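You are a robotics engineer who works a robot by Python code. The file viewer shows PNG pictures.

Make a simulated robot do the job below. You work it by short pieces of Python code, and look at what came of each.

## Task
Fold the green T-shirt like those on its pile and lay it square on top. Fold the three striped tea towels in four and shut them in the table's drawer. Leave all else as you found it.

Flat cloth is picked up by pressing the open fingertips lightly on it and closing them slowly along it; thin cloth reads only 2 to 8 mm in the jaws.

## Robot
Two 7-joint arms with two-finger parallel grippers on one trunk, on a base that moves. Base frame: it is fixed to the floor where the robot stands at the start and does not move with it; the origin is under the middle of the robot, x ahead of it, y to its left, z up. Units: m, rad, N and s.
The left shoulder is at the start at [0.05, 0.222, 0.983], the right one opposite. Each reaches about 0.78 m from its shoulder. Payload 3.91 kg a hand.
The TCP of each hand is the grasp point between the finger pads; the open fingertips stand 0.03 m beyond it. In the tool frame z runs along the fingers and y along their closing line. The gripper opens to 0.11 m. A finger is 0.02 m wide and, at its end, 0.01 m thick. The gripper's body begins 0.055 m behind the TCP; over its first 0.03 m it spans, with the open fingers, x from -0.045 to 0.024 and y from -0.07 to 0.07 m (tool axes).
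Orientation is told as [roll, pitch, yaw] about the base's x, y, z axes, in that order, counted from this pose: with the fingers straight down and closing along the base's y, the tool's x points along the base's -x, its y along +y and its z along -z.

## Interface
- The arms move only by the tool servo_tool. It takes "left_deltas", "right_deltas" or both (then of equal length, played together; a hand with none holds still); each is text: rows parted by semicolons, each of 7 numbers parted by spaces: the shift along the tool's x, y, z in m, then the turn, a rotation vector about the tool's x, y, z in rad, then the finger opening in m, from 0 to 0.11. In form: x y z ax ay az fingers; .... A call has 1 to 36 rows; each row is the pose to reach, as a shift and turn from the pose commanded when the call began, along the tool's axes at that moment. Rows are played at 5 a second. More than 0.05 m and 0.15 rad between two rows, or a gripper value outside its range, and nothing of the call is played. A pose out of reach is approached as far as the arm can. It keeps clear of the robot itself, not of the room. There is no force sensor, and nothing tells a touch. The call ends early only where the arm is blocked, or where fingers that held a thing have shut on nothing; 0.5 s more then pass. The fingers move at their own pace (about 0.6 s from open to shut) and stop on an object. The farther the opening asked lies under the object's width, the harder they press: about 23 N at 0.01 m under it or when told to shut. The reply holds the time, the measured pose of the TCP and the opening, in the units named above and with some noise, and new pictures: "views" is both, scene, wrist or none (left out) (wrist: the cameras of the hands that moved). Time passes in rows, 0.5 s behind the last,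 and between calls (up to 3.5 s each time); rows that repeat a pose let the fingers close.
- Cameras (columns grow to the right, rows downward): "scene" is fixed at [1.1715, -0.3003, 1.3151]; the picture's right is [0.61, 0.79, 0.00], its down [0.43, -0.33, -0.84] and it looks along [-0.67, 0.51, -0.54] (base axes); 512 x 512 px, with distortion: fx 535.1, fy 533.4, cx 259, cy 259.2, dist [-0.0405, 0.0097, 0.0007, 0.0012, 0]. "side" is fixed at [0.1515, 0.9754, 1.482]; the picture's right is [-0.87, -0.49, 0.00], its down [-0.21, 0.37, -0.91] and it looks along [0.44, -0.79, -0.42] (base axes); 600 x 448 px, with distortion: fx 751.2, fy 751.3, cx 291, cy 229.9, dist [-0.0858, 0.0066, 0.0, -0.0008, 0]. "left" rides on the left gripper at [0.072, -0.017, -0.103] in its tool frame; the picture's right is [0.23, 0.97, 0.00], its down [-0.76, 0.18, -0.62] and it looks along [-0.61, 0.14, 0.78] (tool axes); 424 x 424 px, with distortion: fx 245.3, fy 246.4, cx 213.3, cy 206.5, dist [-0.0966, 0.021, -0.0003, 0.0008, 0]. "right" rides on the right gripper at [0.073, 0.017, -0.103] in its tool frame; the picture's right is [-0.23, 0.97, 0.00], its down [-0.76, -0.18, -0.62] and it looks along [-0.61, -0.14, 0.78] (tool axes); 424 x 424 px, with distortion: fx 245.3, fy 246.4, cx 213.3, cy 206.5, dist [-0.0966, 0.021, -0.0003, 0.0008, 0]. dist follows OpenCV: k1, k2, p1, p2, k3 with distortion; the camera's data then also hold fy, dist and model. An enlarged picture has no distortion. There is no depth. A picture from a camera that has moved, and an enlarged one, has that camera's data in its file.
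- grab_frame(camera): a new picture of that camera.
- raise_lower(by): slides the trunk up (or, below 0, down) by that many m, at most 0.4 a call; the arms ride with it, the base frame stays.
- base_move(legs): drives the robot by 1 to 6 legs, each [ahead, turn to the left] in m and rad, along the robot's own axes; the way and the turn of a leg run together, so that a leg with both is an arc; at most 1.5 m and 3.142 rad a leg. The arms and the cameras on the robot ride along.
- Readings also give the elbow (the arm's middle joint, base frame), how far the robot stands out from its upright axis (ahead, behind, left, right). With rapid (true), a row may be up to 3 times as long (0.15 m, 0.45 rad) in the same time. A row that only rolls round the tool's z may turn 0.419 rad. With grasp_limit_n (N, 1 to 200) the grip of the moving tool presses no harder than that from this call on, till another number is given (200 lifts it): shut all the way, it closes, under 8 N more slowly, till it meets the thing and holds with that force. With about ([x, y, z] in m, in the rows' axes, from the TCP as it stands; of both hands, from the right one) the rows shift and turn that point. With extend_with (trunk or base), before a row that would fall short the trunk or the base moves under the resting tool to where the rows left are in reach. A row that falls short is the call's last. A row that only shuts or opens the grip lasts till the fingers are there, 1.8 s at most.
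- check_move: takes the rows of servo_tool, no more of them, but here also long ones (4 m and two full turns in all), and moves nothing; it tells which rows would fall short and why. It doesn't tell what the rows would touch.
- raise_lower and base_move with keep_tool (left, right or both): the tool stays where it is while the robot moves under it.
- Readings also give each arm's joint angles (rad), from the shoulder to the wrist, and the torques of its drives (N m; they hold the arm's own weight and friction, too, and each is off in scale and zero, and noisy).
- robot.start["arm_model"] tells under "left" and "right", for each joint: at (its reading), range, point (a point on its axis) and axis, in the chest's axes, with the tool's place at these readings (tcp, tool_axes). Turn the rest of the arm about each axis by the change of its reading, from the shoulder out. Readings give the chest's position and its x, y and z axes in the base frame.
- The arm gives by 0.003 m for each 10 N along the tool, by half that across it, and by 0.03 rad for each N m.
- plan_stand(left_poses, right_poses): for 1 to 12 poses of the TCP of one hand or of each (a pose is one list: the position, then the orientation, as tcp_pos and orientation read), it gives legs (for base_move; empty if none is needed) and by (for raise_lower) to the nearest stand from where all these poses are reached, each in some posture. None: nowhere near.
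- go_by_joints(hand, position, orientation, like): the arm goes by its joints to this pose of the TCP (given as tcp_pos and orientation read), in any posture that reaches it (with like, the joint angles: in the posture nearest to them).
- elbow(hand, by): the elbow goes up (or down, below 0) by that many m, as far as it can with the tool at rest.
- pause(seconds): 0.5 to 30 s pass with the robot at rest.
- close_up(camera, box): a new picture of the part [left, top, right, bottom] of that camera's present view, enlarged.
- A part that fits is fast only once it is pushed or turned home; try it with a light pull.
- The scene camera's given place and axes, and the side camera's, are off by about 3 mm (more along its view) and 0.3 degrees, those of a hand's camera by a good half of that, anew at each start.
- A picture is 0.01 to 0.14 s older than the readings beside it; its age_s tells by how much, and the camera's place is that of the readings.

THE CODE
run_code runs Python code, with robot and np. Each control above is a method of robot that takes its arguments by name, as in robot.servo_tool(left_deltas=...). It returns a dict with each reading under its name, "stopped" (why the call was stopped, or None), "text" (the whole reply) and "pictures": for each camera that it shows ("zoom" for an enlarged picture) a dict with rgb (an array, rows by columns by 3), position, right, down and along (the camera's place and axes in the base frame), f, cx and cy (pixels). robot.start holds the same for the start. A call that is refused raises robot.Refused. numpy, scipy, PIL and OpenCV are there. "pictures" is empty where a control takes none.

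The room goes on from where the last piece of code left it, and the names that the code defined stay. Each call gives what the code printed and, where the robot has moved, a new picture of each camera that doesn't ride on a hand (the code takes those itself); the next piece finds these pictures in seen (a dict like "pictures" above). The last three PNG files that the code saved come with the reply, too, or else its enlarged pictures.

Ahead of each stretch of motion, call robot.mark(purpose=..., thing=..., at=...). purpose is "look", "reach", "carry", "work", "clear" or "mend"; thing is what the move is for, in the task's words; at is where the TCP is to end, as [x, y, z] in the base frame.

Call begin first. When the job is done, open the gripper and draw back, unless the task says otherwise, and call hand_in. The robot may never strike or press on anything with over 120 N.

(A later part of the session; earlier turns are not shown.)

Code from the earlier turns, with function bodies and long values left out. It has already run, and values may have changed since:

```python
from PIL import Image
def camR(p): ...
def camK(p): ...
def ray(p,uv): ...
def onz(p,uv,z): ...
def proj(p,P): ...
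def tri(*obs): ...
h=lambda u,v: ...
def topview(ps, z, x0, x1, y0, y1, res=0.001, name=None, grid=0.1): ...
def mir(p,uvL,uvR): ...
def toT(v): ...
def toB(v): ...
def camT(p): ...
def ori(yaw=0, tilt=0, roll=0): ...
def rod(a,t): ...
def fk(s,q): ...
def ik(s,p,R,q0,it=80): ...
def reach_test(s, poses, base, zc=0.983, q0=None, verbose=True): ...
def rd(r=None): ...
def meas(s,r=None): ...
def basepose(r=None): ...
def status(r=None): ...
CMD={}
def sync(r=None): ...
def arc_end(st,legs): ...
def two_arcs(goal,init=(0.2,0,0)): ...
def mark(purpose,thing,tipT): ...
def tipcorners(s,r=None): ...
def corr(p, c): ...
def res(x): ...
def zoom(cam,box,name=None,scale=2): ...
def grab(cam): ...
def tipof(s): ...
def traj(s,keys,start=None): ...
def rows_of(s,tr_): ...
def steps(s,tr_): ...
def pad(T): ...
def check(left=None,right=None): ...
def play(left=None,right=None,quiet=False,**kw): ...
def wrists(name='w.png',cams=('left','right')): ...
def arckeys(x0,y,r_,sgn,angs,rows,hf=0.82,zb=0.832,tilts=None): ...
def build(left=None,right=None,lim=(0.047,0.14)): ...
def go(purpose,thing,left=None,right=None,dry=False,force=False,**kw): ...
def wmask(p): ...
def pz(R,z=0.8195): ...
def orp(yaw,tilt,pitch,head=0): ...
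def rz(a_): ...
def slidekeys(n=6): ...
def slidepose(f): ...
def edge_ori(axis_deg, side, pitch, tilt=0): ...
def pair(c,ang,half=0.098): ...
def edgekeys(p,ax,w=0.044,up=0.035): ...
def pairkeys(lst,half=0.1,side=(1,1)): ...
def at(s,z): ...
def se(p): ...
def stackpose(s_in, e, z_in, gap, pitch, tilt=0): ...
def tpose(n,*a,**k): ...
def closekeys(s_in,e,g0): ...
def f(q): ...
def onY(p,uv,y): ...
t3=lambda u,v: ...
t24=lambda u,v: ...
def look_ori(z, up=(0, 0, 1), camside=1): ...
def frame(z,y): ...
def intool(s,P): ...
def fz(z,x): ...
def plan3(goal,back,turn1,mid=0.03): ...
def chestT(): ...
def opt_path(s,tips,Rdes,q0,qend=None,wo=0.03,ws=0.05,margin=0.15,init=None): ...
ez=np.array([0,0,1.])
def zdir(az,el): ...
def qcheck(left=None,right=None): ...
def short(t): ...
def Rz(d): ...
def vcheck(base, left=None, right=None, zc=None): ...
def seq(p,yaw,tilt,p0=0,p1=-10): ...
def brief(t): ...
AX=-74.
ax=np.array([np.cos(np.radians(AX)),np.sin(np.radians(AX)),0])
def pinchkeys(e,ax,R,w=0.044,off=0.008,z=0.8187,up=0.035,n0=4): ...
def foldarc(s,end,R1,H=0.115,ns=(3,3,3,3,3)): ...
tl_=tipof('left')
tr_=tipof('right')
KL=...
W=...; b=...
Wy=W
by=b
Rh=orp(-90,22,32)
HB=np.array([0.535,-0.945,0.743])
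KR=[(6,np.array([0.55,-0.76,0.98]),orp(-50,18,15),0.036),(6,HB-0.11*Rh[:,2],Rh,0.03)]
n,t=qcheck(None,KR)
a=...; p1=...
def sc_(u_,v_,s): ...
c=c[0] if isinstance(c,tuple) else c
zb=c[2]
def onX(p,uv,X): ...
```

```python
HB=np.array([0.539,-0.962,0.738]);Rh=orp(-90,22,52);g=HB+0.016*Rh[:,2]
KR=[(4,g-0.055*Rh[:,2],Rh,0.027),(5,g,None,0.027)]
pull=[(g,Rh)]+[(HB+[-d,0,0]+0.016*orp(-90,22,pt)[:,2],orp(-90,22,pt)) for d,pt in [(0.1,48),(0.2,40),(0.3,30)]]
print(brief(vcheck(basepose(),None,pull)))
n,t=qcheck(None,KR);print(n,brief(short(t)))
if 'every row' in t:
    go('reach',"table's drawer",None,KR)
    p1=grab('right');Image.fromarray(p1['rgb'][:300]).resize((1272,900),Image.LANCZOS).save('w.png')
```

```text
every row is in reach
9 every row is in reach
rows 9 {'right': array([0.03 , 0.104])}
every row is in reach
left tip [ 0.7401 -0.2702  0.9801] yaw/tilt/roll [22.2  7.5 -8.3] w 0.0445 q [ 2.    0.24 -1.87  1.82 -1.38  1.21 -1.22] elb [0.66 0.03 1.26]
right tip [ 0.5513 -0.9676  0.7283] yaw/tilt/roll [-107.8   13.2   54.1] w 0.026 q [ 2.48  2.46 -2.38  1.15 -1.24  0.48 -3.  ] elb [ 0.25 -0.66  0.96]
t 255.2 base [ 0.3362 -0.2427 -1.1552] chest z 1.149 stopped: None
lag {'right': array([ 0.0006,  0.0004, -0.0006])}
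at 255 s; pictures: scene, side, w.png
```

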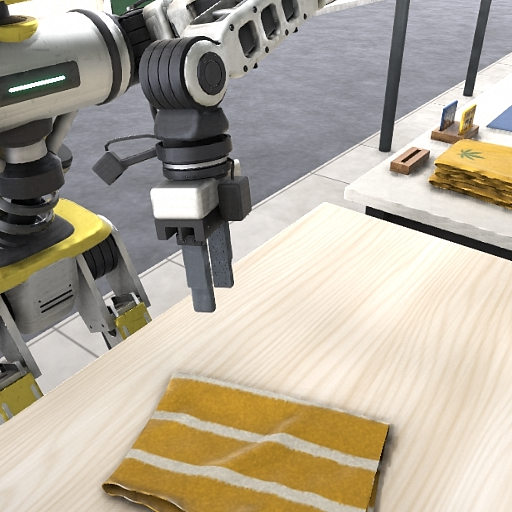

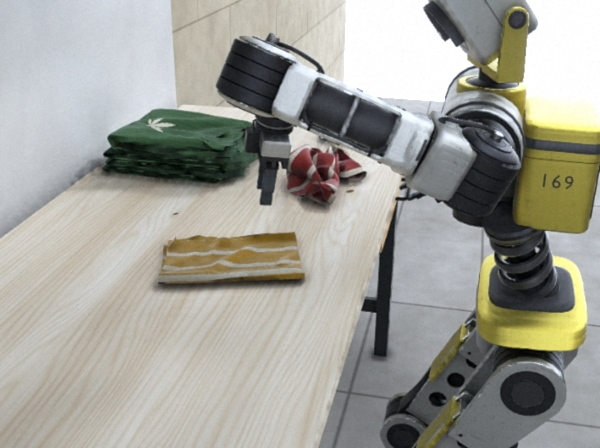

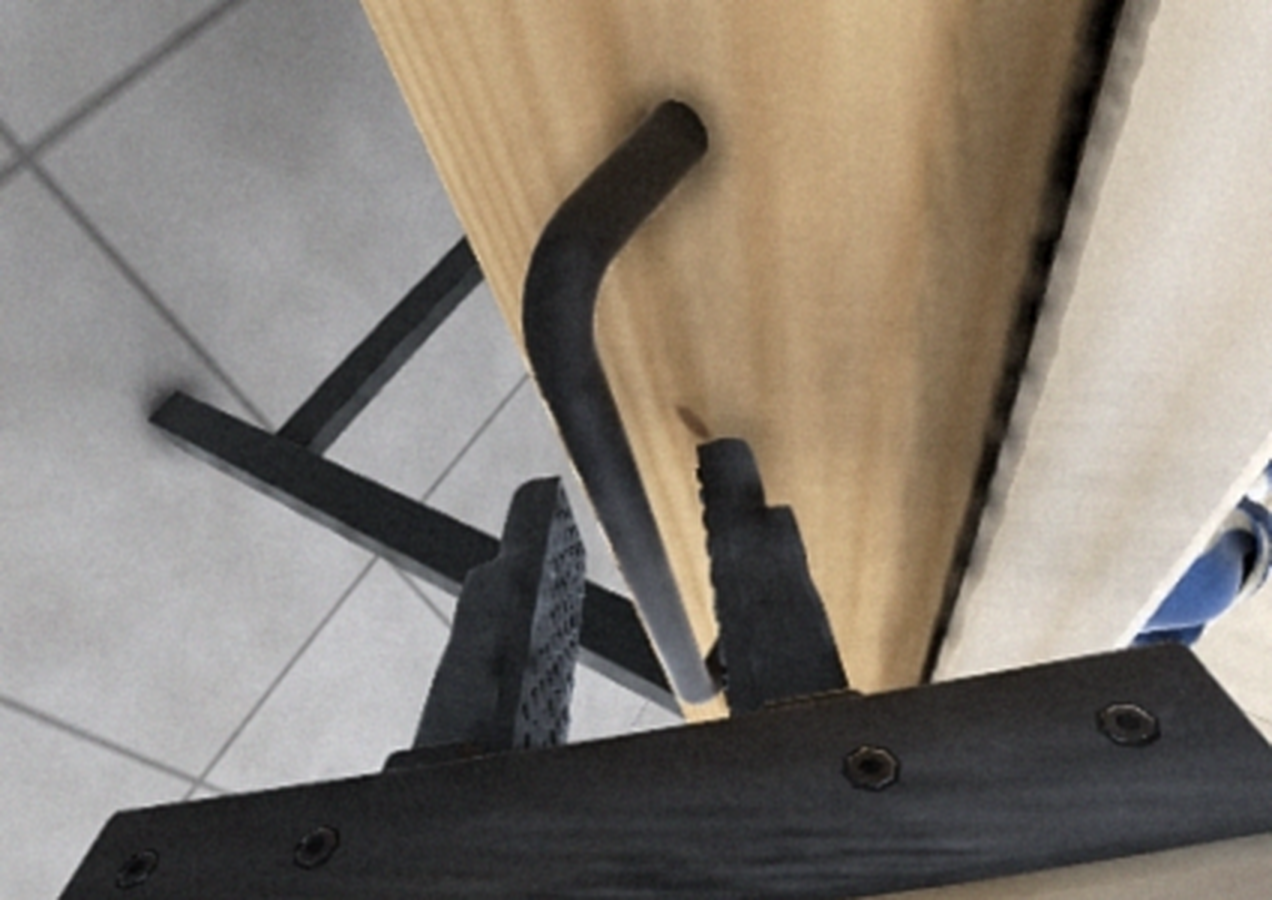

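```python
def hk(d,pt): R=orp(-90,22,pt);return HB+[-d,0,0]+0.016*R[:,2],R
for pts in [(52,52,52),(50,46,42),(48,42,36)]:
    KR=[(1,None,None,0.0),(1,None,None,0.0)]+[(n,*hk(d,pt),None) for n,d,pt in zip((4,4,4),(0.05,0.14,0.22),pts)]
    n,t=qcheck(None,KR);print(pts,n,brief(short(t)))
    if 'every row' in t:
        go('work',"table's drawer",None,KR);print(rd()['right_joint torques'])
        p2=grab('right');Image.fromarray(p2['rgb'][:300]).resize((1272,900),Image.LANCZOS).save('w.png');a=zoom('side',[340,120,600,320],'a.png',2);break
```

```text
(52, 52, 52) 14 right hand would fall short: row 6..14 (row 6: joint 2, 7 at its end; short by 0.018 m and 0.017 rad
(50, 46, 42) 14 right hand would fall short: row 7..14 (row 7: joint 2, 7 at its end; short by 0.011 m and 0.0 rad
(48, 42, 36) 14 right hand would fall short: row 9..14 (row 9: joint 2, 7 at its end; short by 0.014 m and 0.017 rad
at 255 s; pictures: scene, side
```

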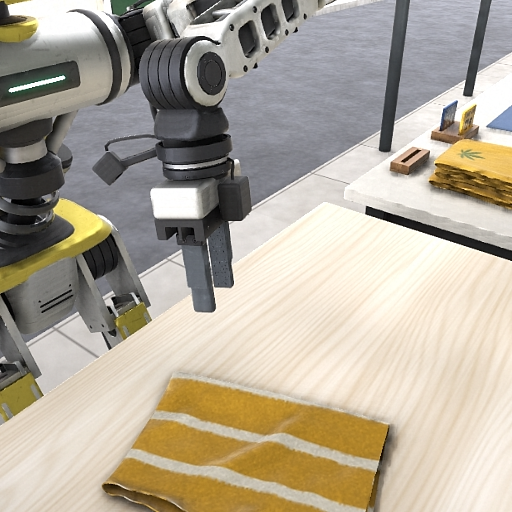

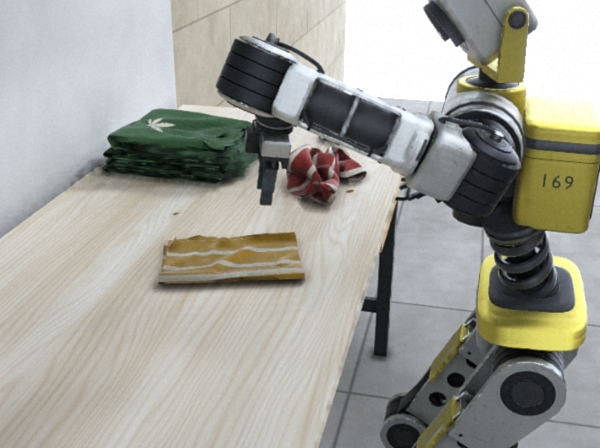

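```python
for pts in [(46,36,26),(44,30,18),(42,24,8),(40,20,0)]:
    KR=[(1,None,None,0.0),(1,None,None,0.0)]+[(n,*hk(d,pt),None) for n,d,pt in zip((4,4,4),(0.05,0.14,0.22),pts)]
    n,t=qcheck(None,KR);print(pts,n,brief(short(t)))
    if 'every row' in t:
        go('work',"table's drawer",None,KR,grasp_limit_n=15);print(rd()['right_joint torques'])
        p2=grab('right');Image.fromarray(p2['rgb'][:300]).resize((1272,900),Image.LANCZOS).save('w.png');a=zoom('side',[340,120,600,320],'a.png',2);break
```

```text
(46, 36, 26) 14 every row is in reach
rows 14 {'right': array([0.026, 0.05 ])}
every row is in reach
left tip [ 0.7403 -0.2699  0.9799] yaw/tilt/roll [22.2  7.5 -8.3] w 0.0445 q [ 2.    0.24 -1.87  1.82 -1.38  1.21 -1.22] elb [0.66 0.03 1.26]
right tip [ 0.329  -0.9682  0.7266] yaw/tilt/roll [-99.9  20.   28.3] w 0.0099 q [ 1.96  2.53 -2.22  1.21 -1.29  0.58 -3.  ] elb [ 0.16 -0.64  1.05]
t 259.1 base [ 0.3361 -0.2427 -1.1552] chest z 1.149 stopped: None
lag {'right': array([ 0.0033, -0.0001,  0.0017])}
[-10.04, -2.93, 3.6, 0.0, -0.14, -0.21, 0.34]
at 259 s; pictures: scene, side, w.png, a.png
```

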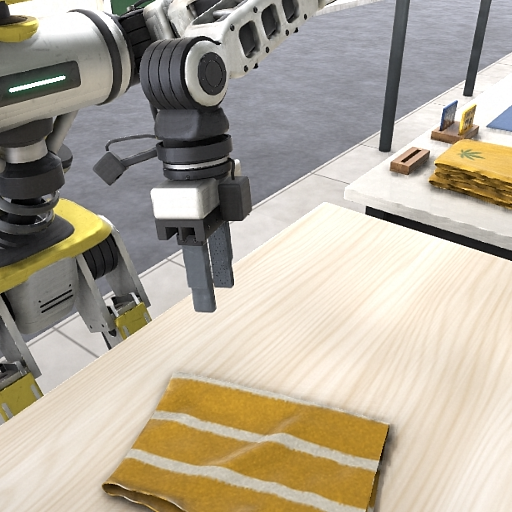

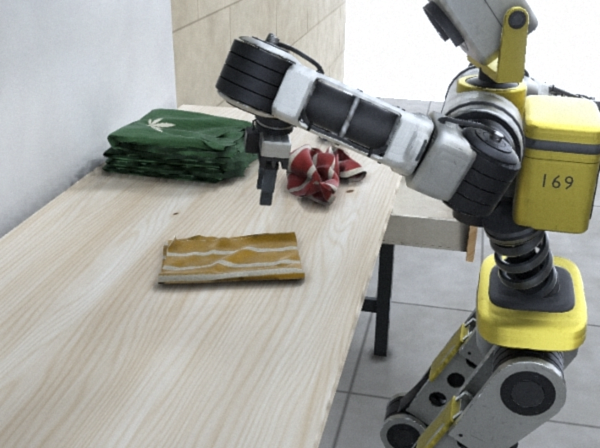

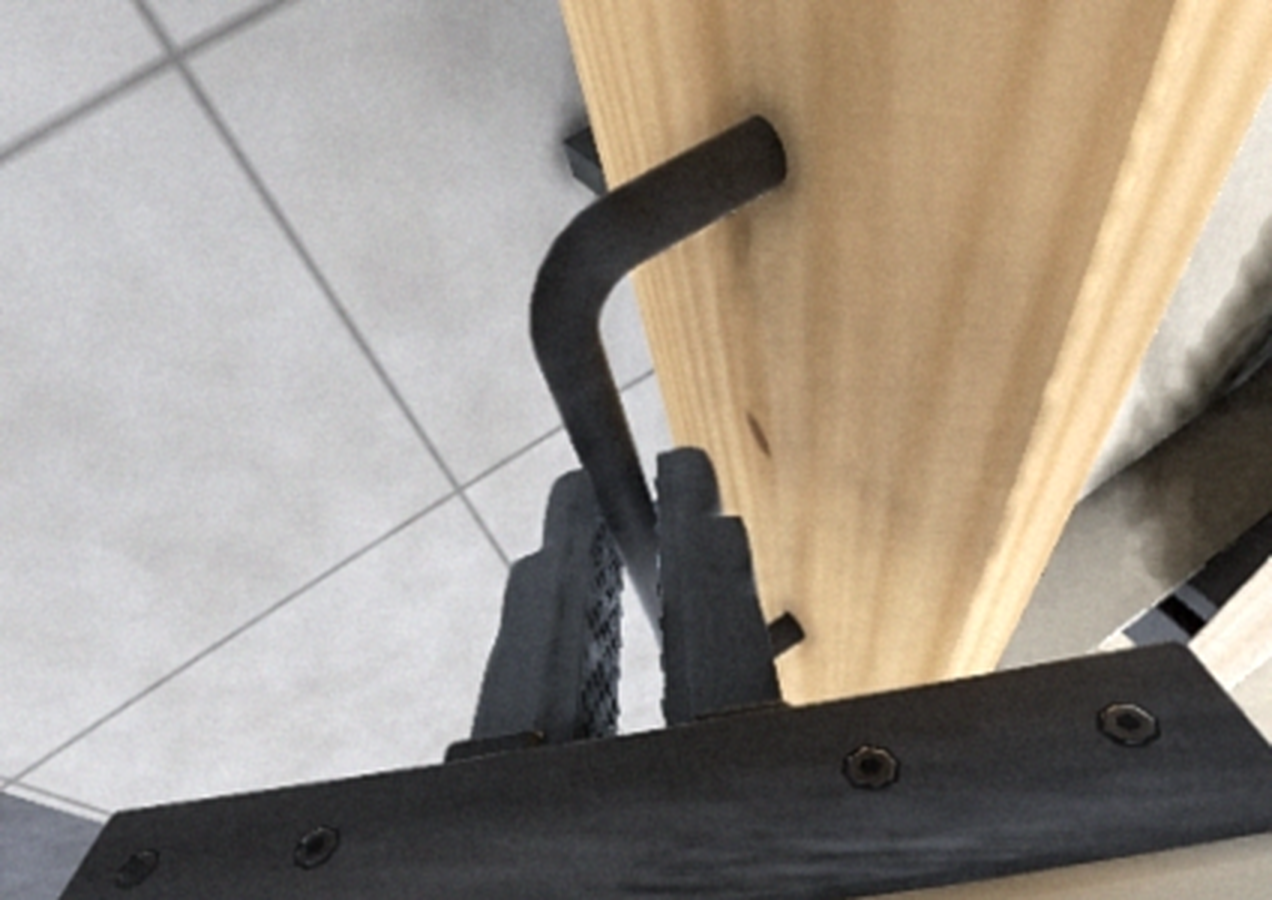

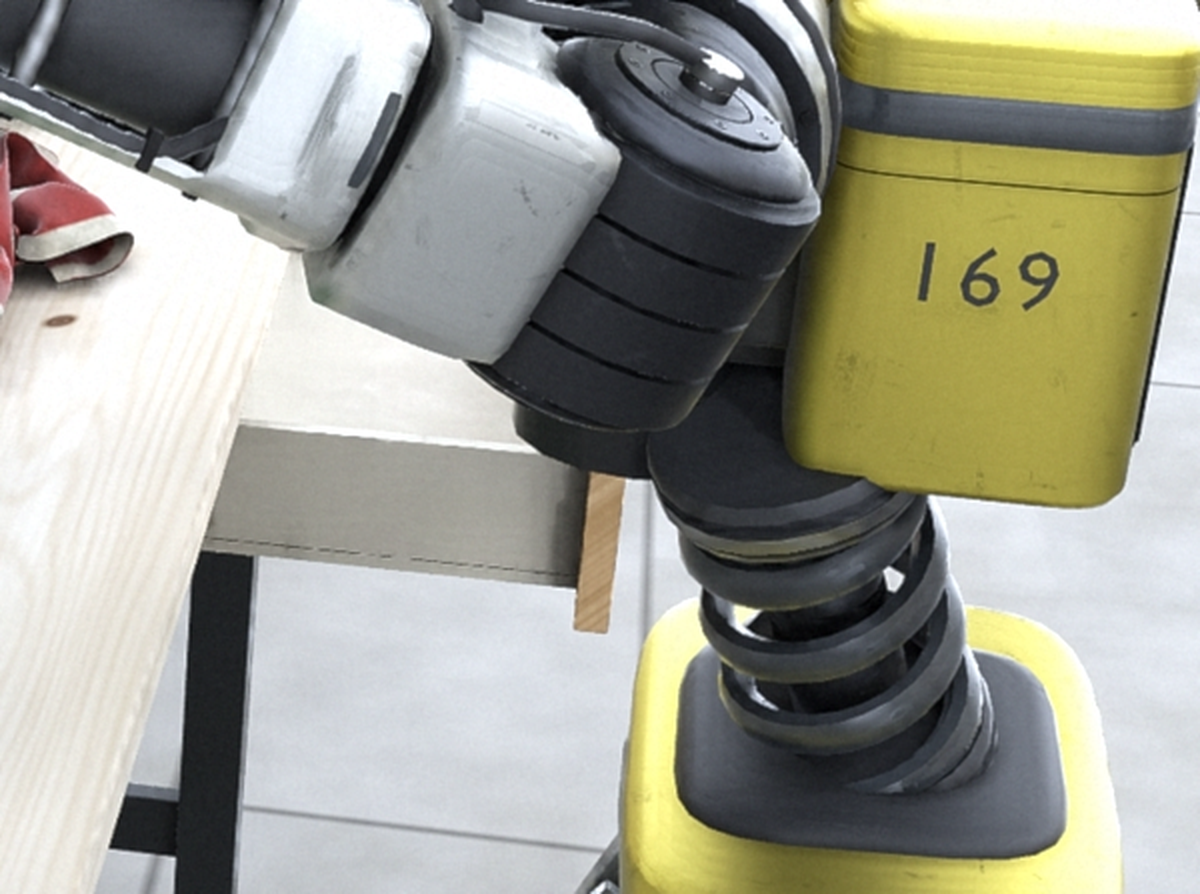

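```python
print('front bottom outer',onz(a,h(608,632),0.688),onX(a,h(608,632),0.356))
print('front bottom inner',onz(a,h(575,630),0.688))
def onYp(p,uv,Y):
    A=onz(p,uv,0.0);o=np.array(p['position']);d=A-o;return o+d*(Y-o[1])/d[1]
for Y in (-0.70,-0.72,-0.74):
    print(Y,[np.round(onYp(a,h(*uv),Y),3).tolist() for uv in [(240,425),(530,452),(205,550),(575,588),(205,538),(608,632)]])
for uv in [(1175,0),(1040,400),(950,675),(1272,80),(1085,490),(1000,665)]:
    print(uv,np.round(onX(p2,sc_(*uv,3),0.356),3),np.round(onz(p2,sc_(*uv,3),0.788),3))
z2=zoom('right',[300,0,424,260],'b.png',2)
```

```text
front bottom outer [ 0.3612 -0.6811  0.688 ] [ 0.356  -0.8819  0.5871]
front bottom inner [ 0.3779 -0.6794  0.688 ]
-0.7 [[0.56, -0.7, 0.777], [0.41, -0.7, 0.777], [0.575, -0.7, 0.702], [0.38, -0.7, 0.702], [0.575, -0.7, 0.709], [0.361, -0.7, 0.679]]
-0.72 [[0.562, -0.72, 0.768], [0.41, -0.72, 0.769], [0.577, -0.72, 0.692], [0.38, -0.72, 0.692], [0.577, -0.72, 0.699], [0.36, -0.72, 0.668]]
-0.74 [[0.564, -0.74, 0.759], [0.41, -0.74, 0.76], [0.579, -0.74, 0.682], [0.379, -0.74, 0.683], [0.579, -0.74, 0.69], [0.36, -0.74, 0.658]]
(1175, 0) [ 0.356 -0.876  0.787] [ 0.354 -0.875  0.788]
(1040, 400) [ 0.356 -0.913  0.786] [ 0.353 -0.91   0.788]
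(950, 675) [ 0.356 -0.982  0.788] [ 0.356 -0.981  0.788]
(1272, 80) [ 0.356 -0.879  0.795] [ 0.371 -0.887  0.788]
(1085, 490) [ 0.356 -0.92   0.795] [ 0.372 -0.94   0.788]
(1000, 665) [ 0.356 -0.965  0.795] [ 0.373 -1.     0.788]
at 259 s; pictures: b.png
```

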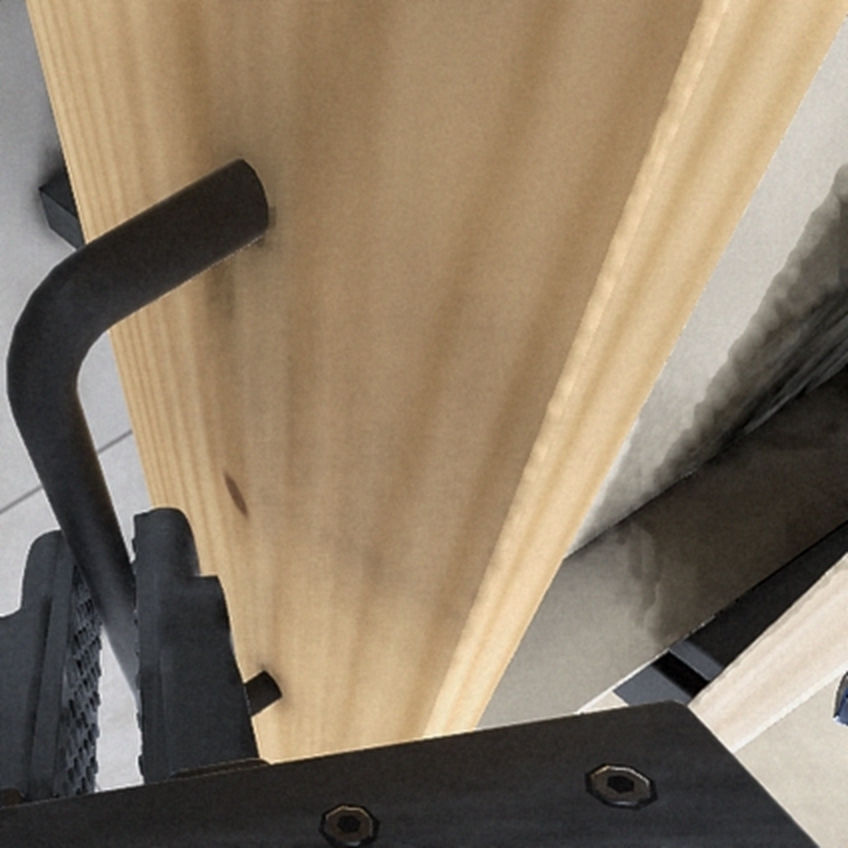

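```python
for pt in (22,18,14,10):
    KR=[(7,*hk(0.29,pt),None)]
    n,t=qcheck(None,KR);print(pt,n,brief(short(t)))
    if 'every row' in t:
        go('work',"table's drawer",None,KR);print(rd()['right_joint torques'])
        p2=grab('right');Image.fromarray(p2['rgb'][:300]).resize((1272,900),Image.LANCZOS).save('w.png');a=zoom('side',[340,120,600,320],'a.png',2);break
```

```text
22 7 right hand would fall short: row 3..7 (row 3: joint 2, 7 at its end; short by 0.007 m and 0.0 rad
18 7 right hand would fall short: row 5..7 (row 5: joint 2, 7 at its end; short by 0.008 m and 0.0 rad
14 7 every row is in reach
rows 7 {'right': array([0.015, 0.037])}
every row is in reach
left tip [ 0.7403 -0.2696  0.9799] yaw/tilt/roll [22.2  7.4 -8.3] w 0.0445 q [ 2.    0.24 -1.87  1.82 -1.38  1.21 -1.22] elb [0.66 0.03 1.26]
right tip [ 0.2567 -0.9685  0.7259] yaw/tilt/roll [-95.5  21.7  15.8] w 0.0099 q [ 1.84  2.52 -2.24  1.19 -1.39  0.58 -2.96] elb [ 0.15 -0.64  1.07]
t 261.0 base [ 0.3362 -0.2427 -1.1552] chest z 1.1481 stopped: None
lag {'right': array([ 0.0037, -0.0003,  0.0021])}
[-10.6, -1.64, 2.54, -1.78, -0.33, 0.01, 0.3]
at 261 s; pictures: scene, side, w.png, a.png
```

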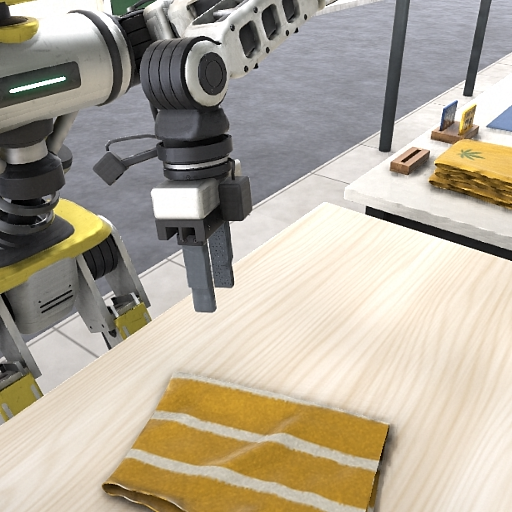

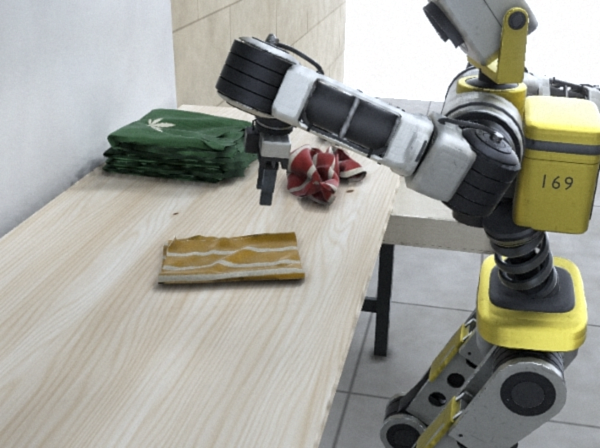

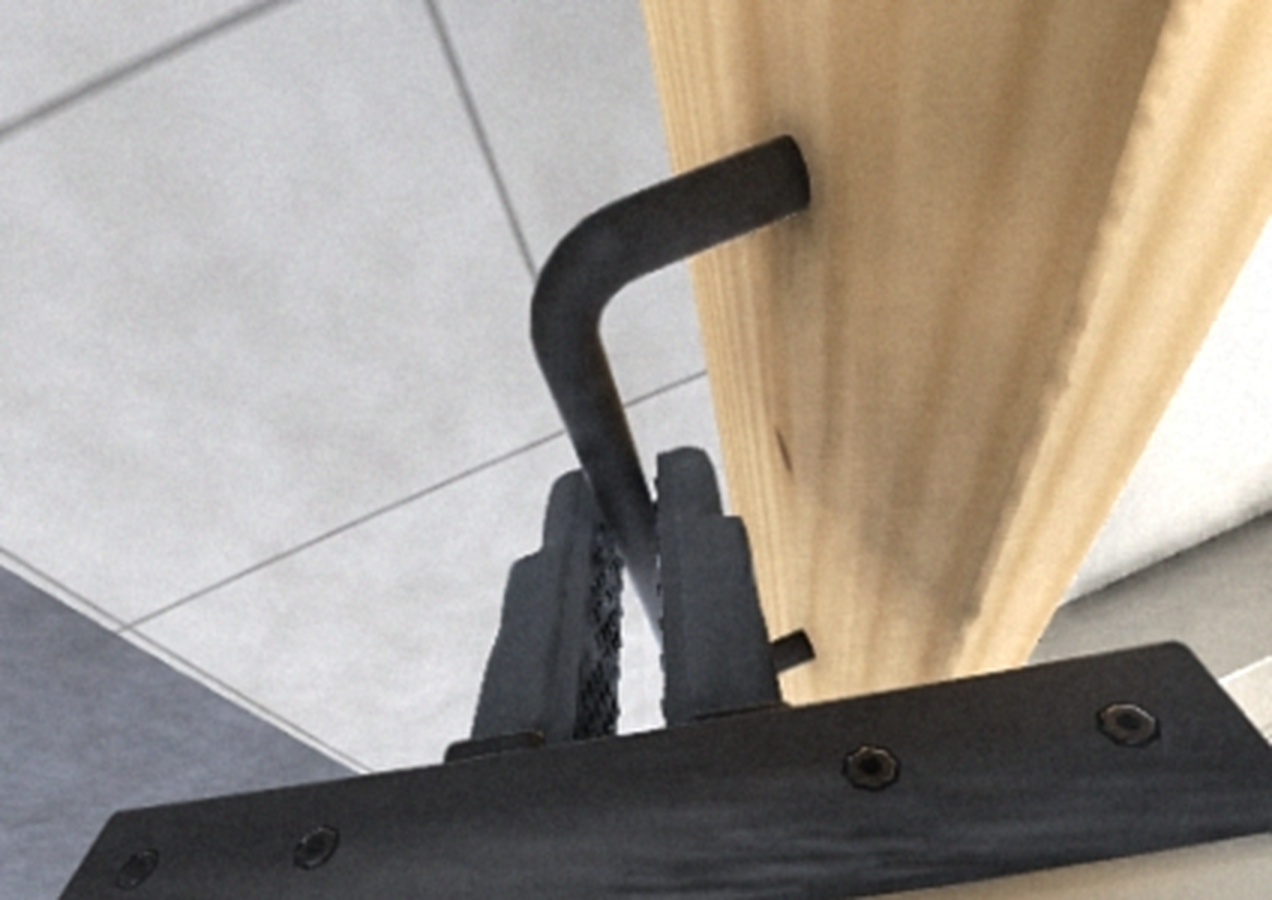

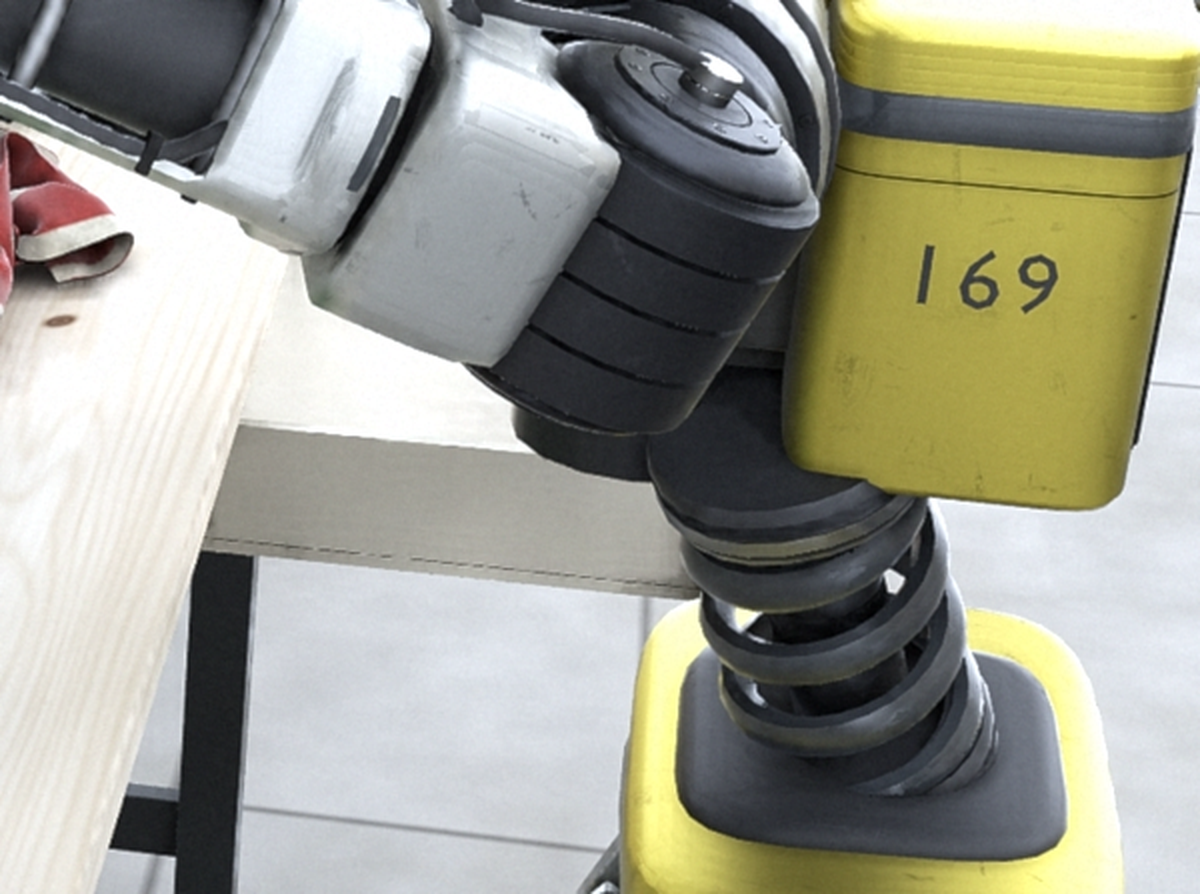

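```python
t1=topview([by,Wy[0]],0.828,0.62,1.02,-0.48,-0.12,0.0006,'b.png',0.05)
tr_=tipof('right');Rr=CMD['right'][1]
KR=[(2,None,None,0.028),(3,tr_-0.05*Rr[:,2],None,0.03),(3,np.array([0.28,-0.90,0.88]),orp(-90,22,5),0.04),(4,np.array([0.40,-0.80,0.99]),orp(-90,14,0),0.05)]
tl_=tipof('left')
KL=[(2,None,None,None),(3,tl_+[0,0.03,0.005],None,None),(3,tl_+[-0.01,0.12,0.01],None,None),(4,np.array([0.72,-0.06,1.0]),orp(60,8,0,0),None)]
n,t=qcheck(KL,KR);print(n,brief(short(t)))
if 'every row' in t:
    T=build(KL,KR);mark('clear',"table's drawer",KR[-1][1]);play(**T,grasp_limit_n=200)
    p3=grab('right');Image.fromarray(p3['rgb'][:300]).resize((1272,900),Image.LANCZOS).save('w.png')
```

```text
16 right hand would fall short: row 11..16 (row 11: joint 2, 7 at its end; short by 0.004 m and 0.0 rad
at 261 s; pictures: scene, side, b.png
```

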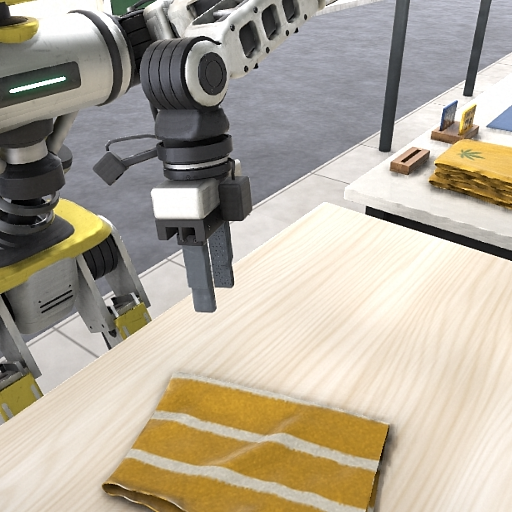

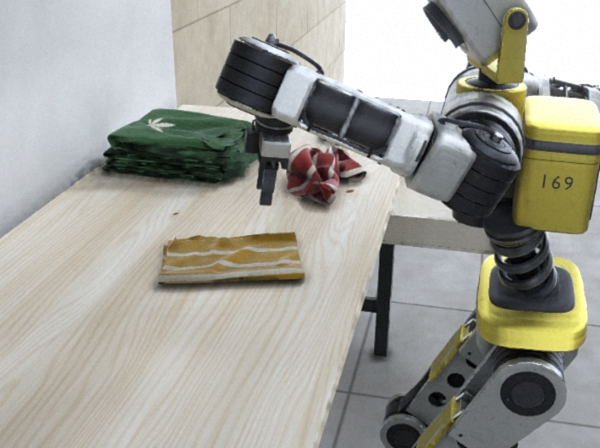

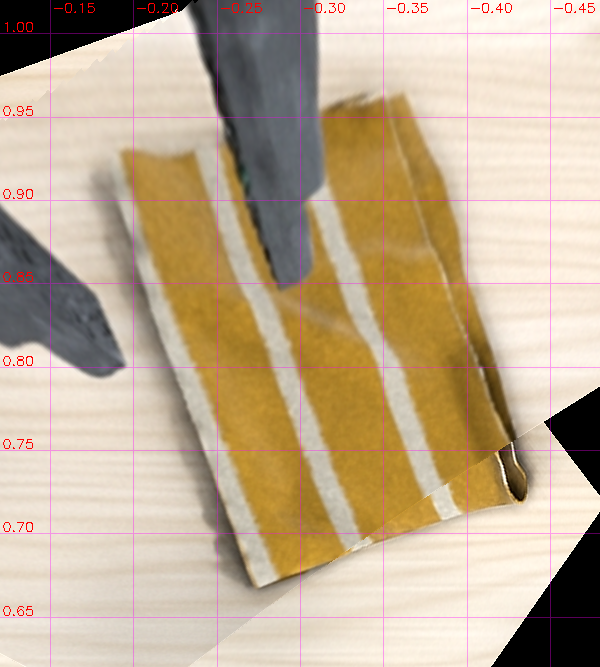

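```python
KR=[(2,None,None,0.028),(3,tr_-0.045*Rr[:,2],orp(-90,20,10),0.03),(3,np.array([0.30,-0.93,0.88]),orp(-92,12,0),0.04),(4,np.array([0.44,-0.85,0.99]),orp(-90,10,0),0.05)]
n,t=qcheck(KL,KR);print(n,brief(short(t)))
if 'every row' in t:
    T=build(KL,KR);mark('clear',"table's drawer",KR[-1][1]);play(**T,grasp_limit_n=200)
    p3=grab('right');Image.fromarray(p3['rgb'][:300]).resize((1272,900),Image.LANCZOS).save('w.png')
```

```text
16 every row is in reach
left tip [ 0.7204 -0.0605  1.0001] yaw/tilt/roll [60.  8.  0.] w 0.0445 q [ 2.19  0.77 -2.04  2.09 -1.31  1.44 -0.88] elb [0.58 0.17 1.27]
right tip [ 0.4409 -0.8496  0.9891] yaw/tilt/roll [-90.3  10.2  -0.3] w 0.0486 q [ 0.85  2.47 -1.26  1.98 -1.29  1.13 -2.01] elb [ 0.21 -0.66  1.3 ]
t 265.0 base [ 0.3362 -0.2427 -1.1552] chest z 1.1496 stopped: None
lag {'left': array([ 0.0004, -0.0005,  0.0001]), 'right': array([ 0.0011,  0.0005, -0.0009])}
at 265 s; pictures: scene, side, w.png
```

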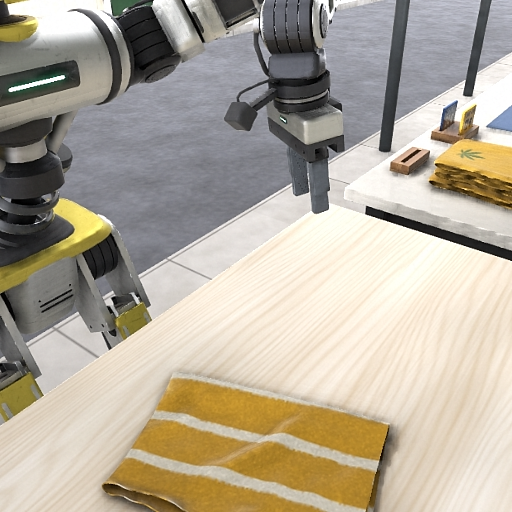

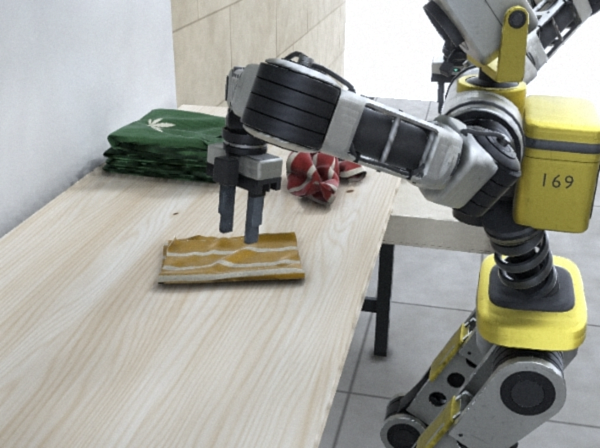

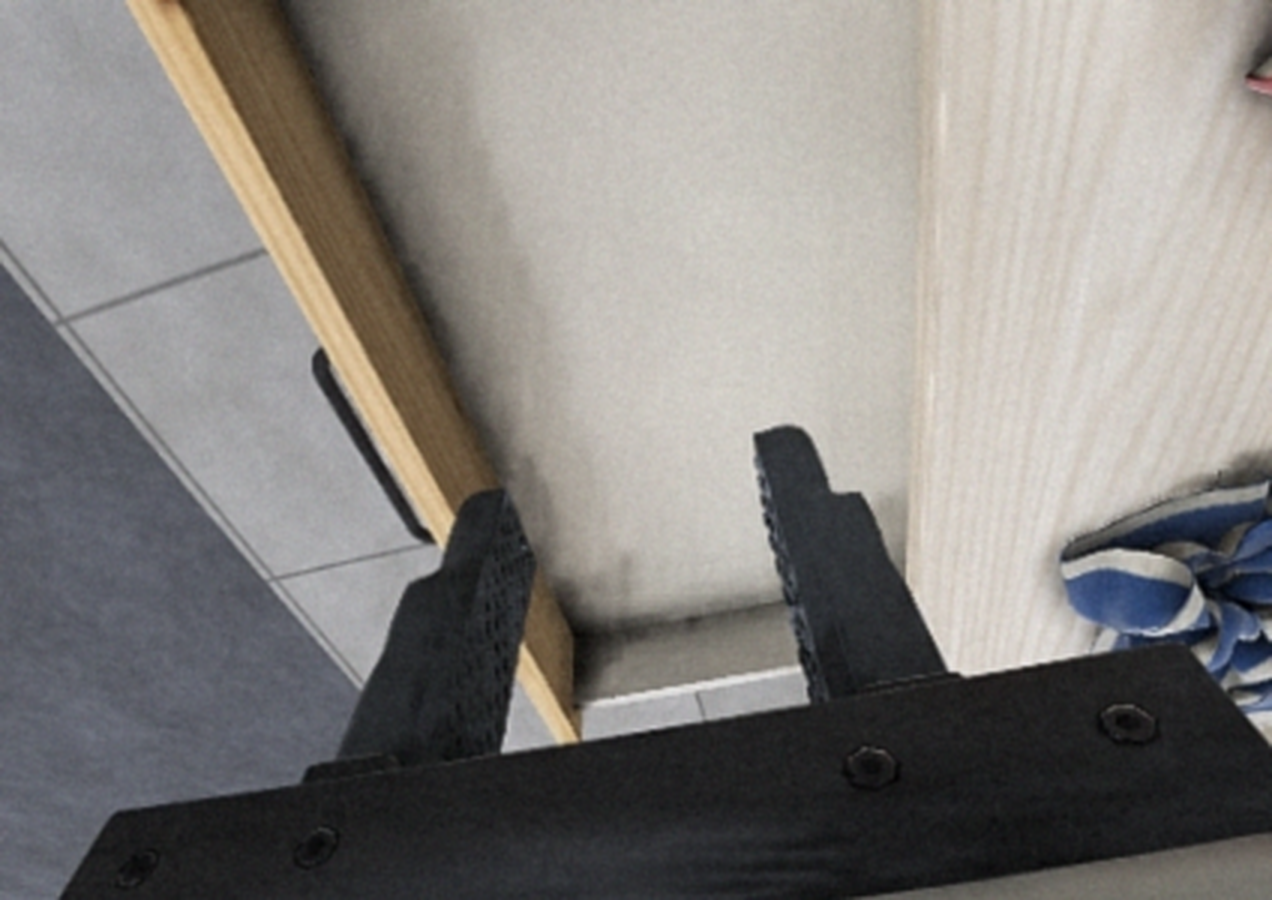

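```python
fi=[onz(p3,sc_(*uv,3),0.788) for uv in [(183,0),(340,310),(455,515)]];print('front inner top',np.round(fi,3))
Xi=np.mean([f[0] for f in fi])
print('floor at front',[np.round(onX(p3,sc_(*uv,3),Xi),3) for uv in [(283,0),(400,265),(490,465),(573,635)]])
print('far wall top',[np.round(onz(p3,sc_(*uv,3),0.777),3) for uv in [(582,702),(790,667)]], 'far wall foot',[np.round(onz(p3,sc_(*uv,3),0.709),3) for uv in [(575,636),(780,602)]])
print('table edge',[np.round(onz(p3,sc_(*uv,3),0.818),3) for uv in [(922,0),(910,560)]])
AX=17.5;ax=np.array([np.cos(np.radians(AX)),np.sin(np.radians(AX)),0])
Rp=orp(-90,0,4.5,AX);e=np.array([0.694,-0.349,0])
KR=[(5,np.array([0.62,-0.66,1.0]),orp(-82,5,0),None),(5,e+ax*0.015+ez*0.92,Rp,0.05)]
n,t=qcheck(None,KR);print(n,brief(short(t)))
if 'every row' in t:
    go('reach','yellow tea towel',None,KR)
    p1=grab('right');sc=grab('scene');p1['mask']=wmask(p1) if not isinstance(wmask(p1),dict) else wmask(p1)['mask']
    topview([p1],0.825,0.62,0.85,-0.48,-0.22,0.0004,'b.png',0.05)
```

```text
front inner top [[ 0.308 -0.752  0.788]
 [ 0.305 -0.869  0.788]
 [ 0.307 -0.994  0.788]]
floor at front [array([ 0.307, -0.764,  0.693]), array([ 0.307, -0.887,  0.698]), array([ 0.307, -1.024,  0.703]), array([ 0.307, -1.211,  0.697])]
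far wall top [array([ 0.32 , -1.199,  0.777]), array([ 0.48 , -1.2  ,  0.777])] far wall foot [array([ 0.313, -1.199,  0.709]), array([ 0.483, -1.204,  0.709])]
table edge [array([ 0.549, -0.809,  0.818]), array([ 0.551, -1.066,  0.818])]
18 every row is in reach
rows 18 {'right': array([0.045, 0.024])}
every row is in reach
left tip [ 0.7201 -0.0604  0.9999] yaw/tilt/roll [59.9  8.   0. ] w 0.0445 q [ 2.19  0.77 -2.04  2.09 -1.31  1.44 -0.88] elb [0.58 0.17 1.27]
right tip [ 0.7091 -0.3439  0.9198] yaw/tilt/roll [-72.8   0.2   4.4] w 0.0486 q [ 1.34  0.61 -1.35  2.06 -1.77  1.7  -0.48] elb [ 0.62 -0.63  1.1 ]
t 270.1 base [ 0.3362 -0.2427 -1.1552] chest z 1.1487 stopped: None
lag {'right': array([ 0.0008,  0.0007, -0.0002])}
at 270 s; pictures: scene, side, b.png
```

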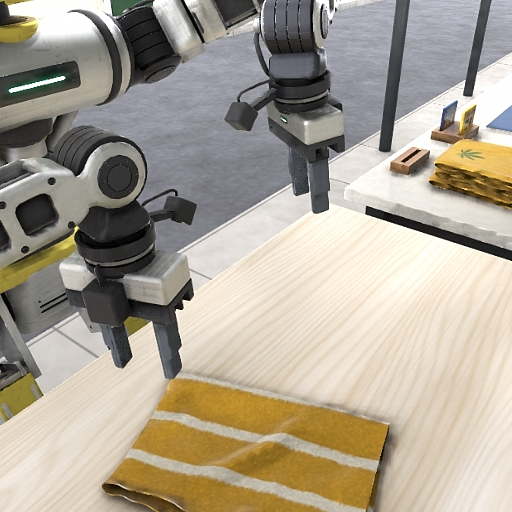

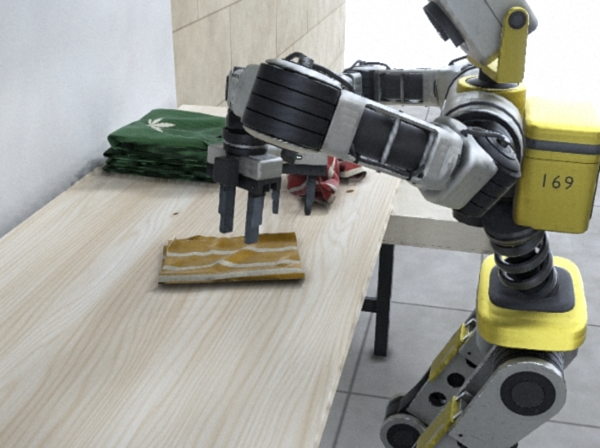

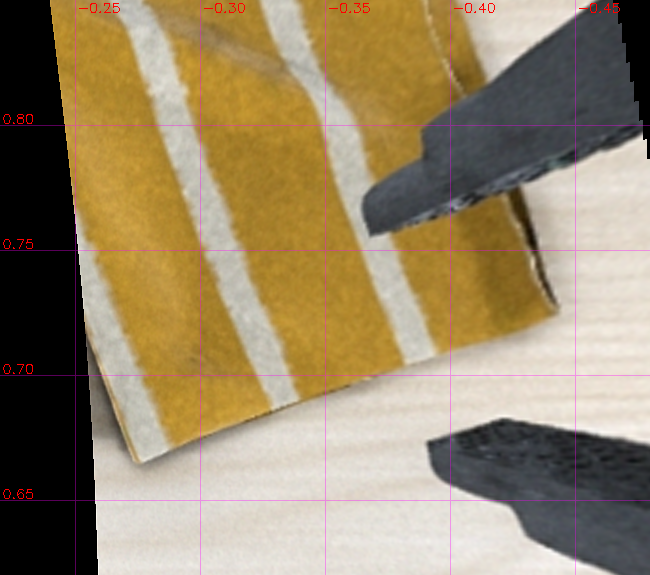

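```python
AX=19.;ax=np.array([np.cos(np.radians(AX)),np.sin(np.radians(AX)),0])
Rp=orp(-90,0,4.5,AX);e=np.array([0.693,-0.352,0])
KR=pinchkeys(e,ax,Rp,w=0.052,off=0.010,z=0.8195,up=0.05,n0=3)
n,t=qcheck(None,KR);print(n,brief(short(t)))
if 'every row' in t:
    go('reach','yellow tea towel',None,KR)
    b=zoom('scene',[70,340,270,512],'b.png',2);a=zoom('side',[230,200,350,300],'a.png',1.5);W=wrists()
```

```text
18 every row is in reach
rows 18 {'right': array([0.034, 0.011])}
every row is in reach
left tip [ 0.7201 -0.0605  1.0001] yaw/tilt/roll [59.9  8.   0. ] w 0.0445 q [ 2.19  0.77 -2.04  2.09 -1.31  1.44 -0.88] elb [0.58 0.17 1.27]
right tip [ 0.7304 -0.3392  0.869 ] yaw/tilt/roll [-71.2   0.1   4.7] w 0.0052 q [ 1.28  0.58 -1.44  1.96 -1.88  1.59 -0.58] elb [ 0.62 -0.62  1.08]
t 274.3 base [ 0.3362 -0.2427 -1.1552] chest z 1.1486 stopped: None
lag {'right': array([ 0.0004,  0.0001, -0.0005])}
at 274 s; pictures: scene, side, b.png, a.png, w.png
```

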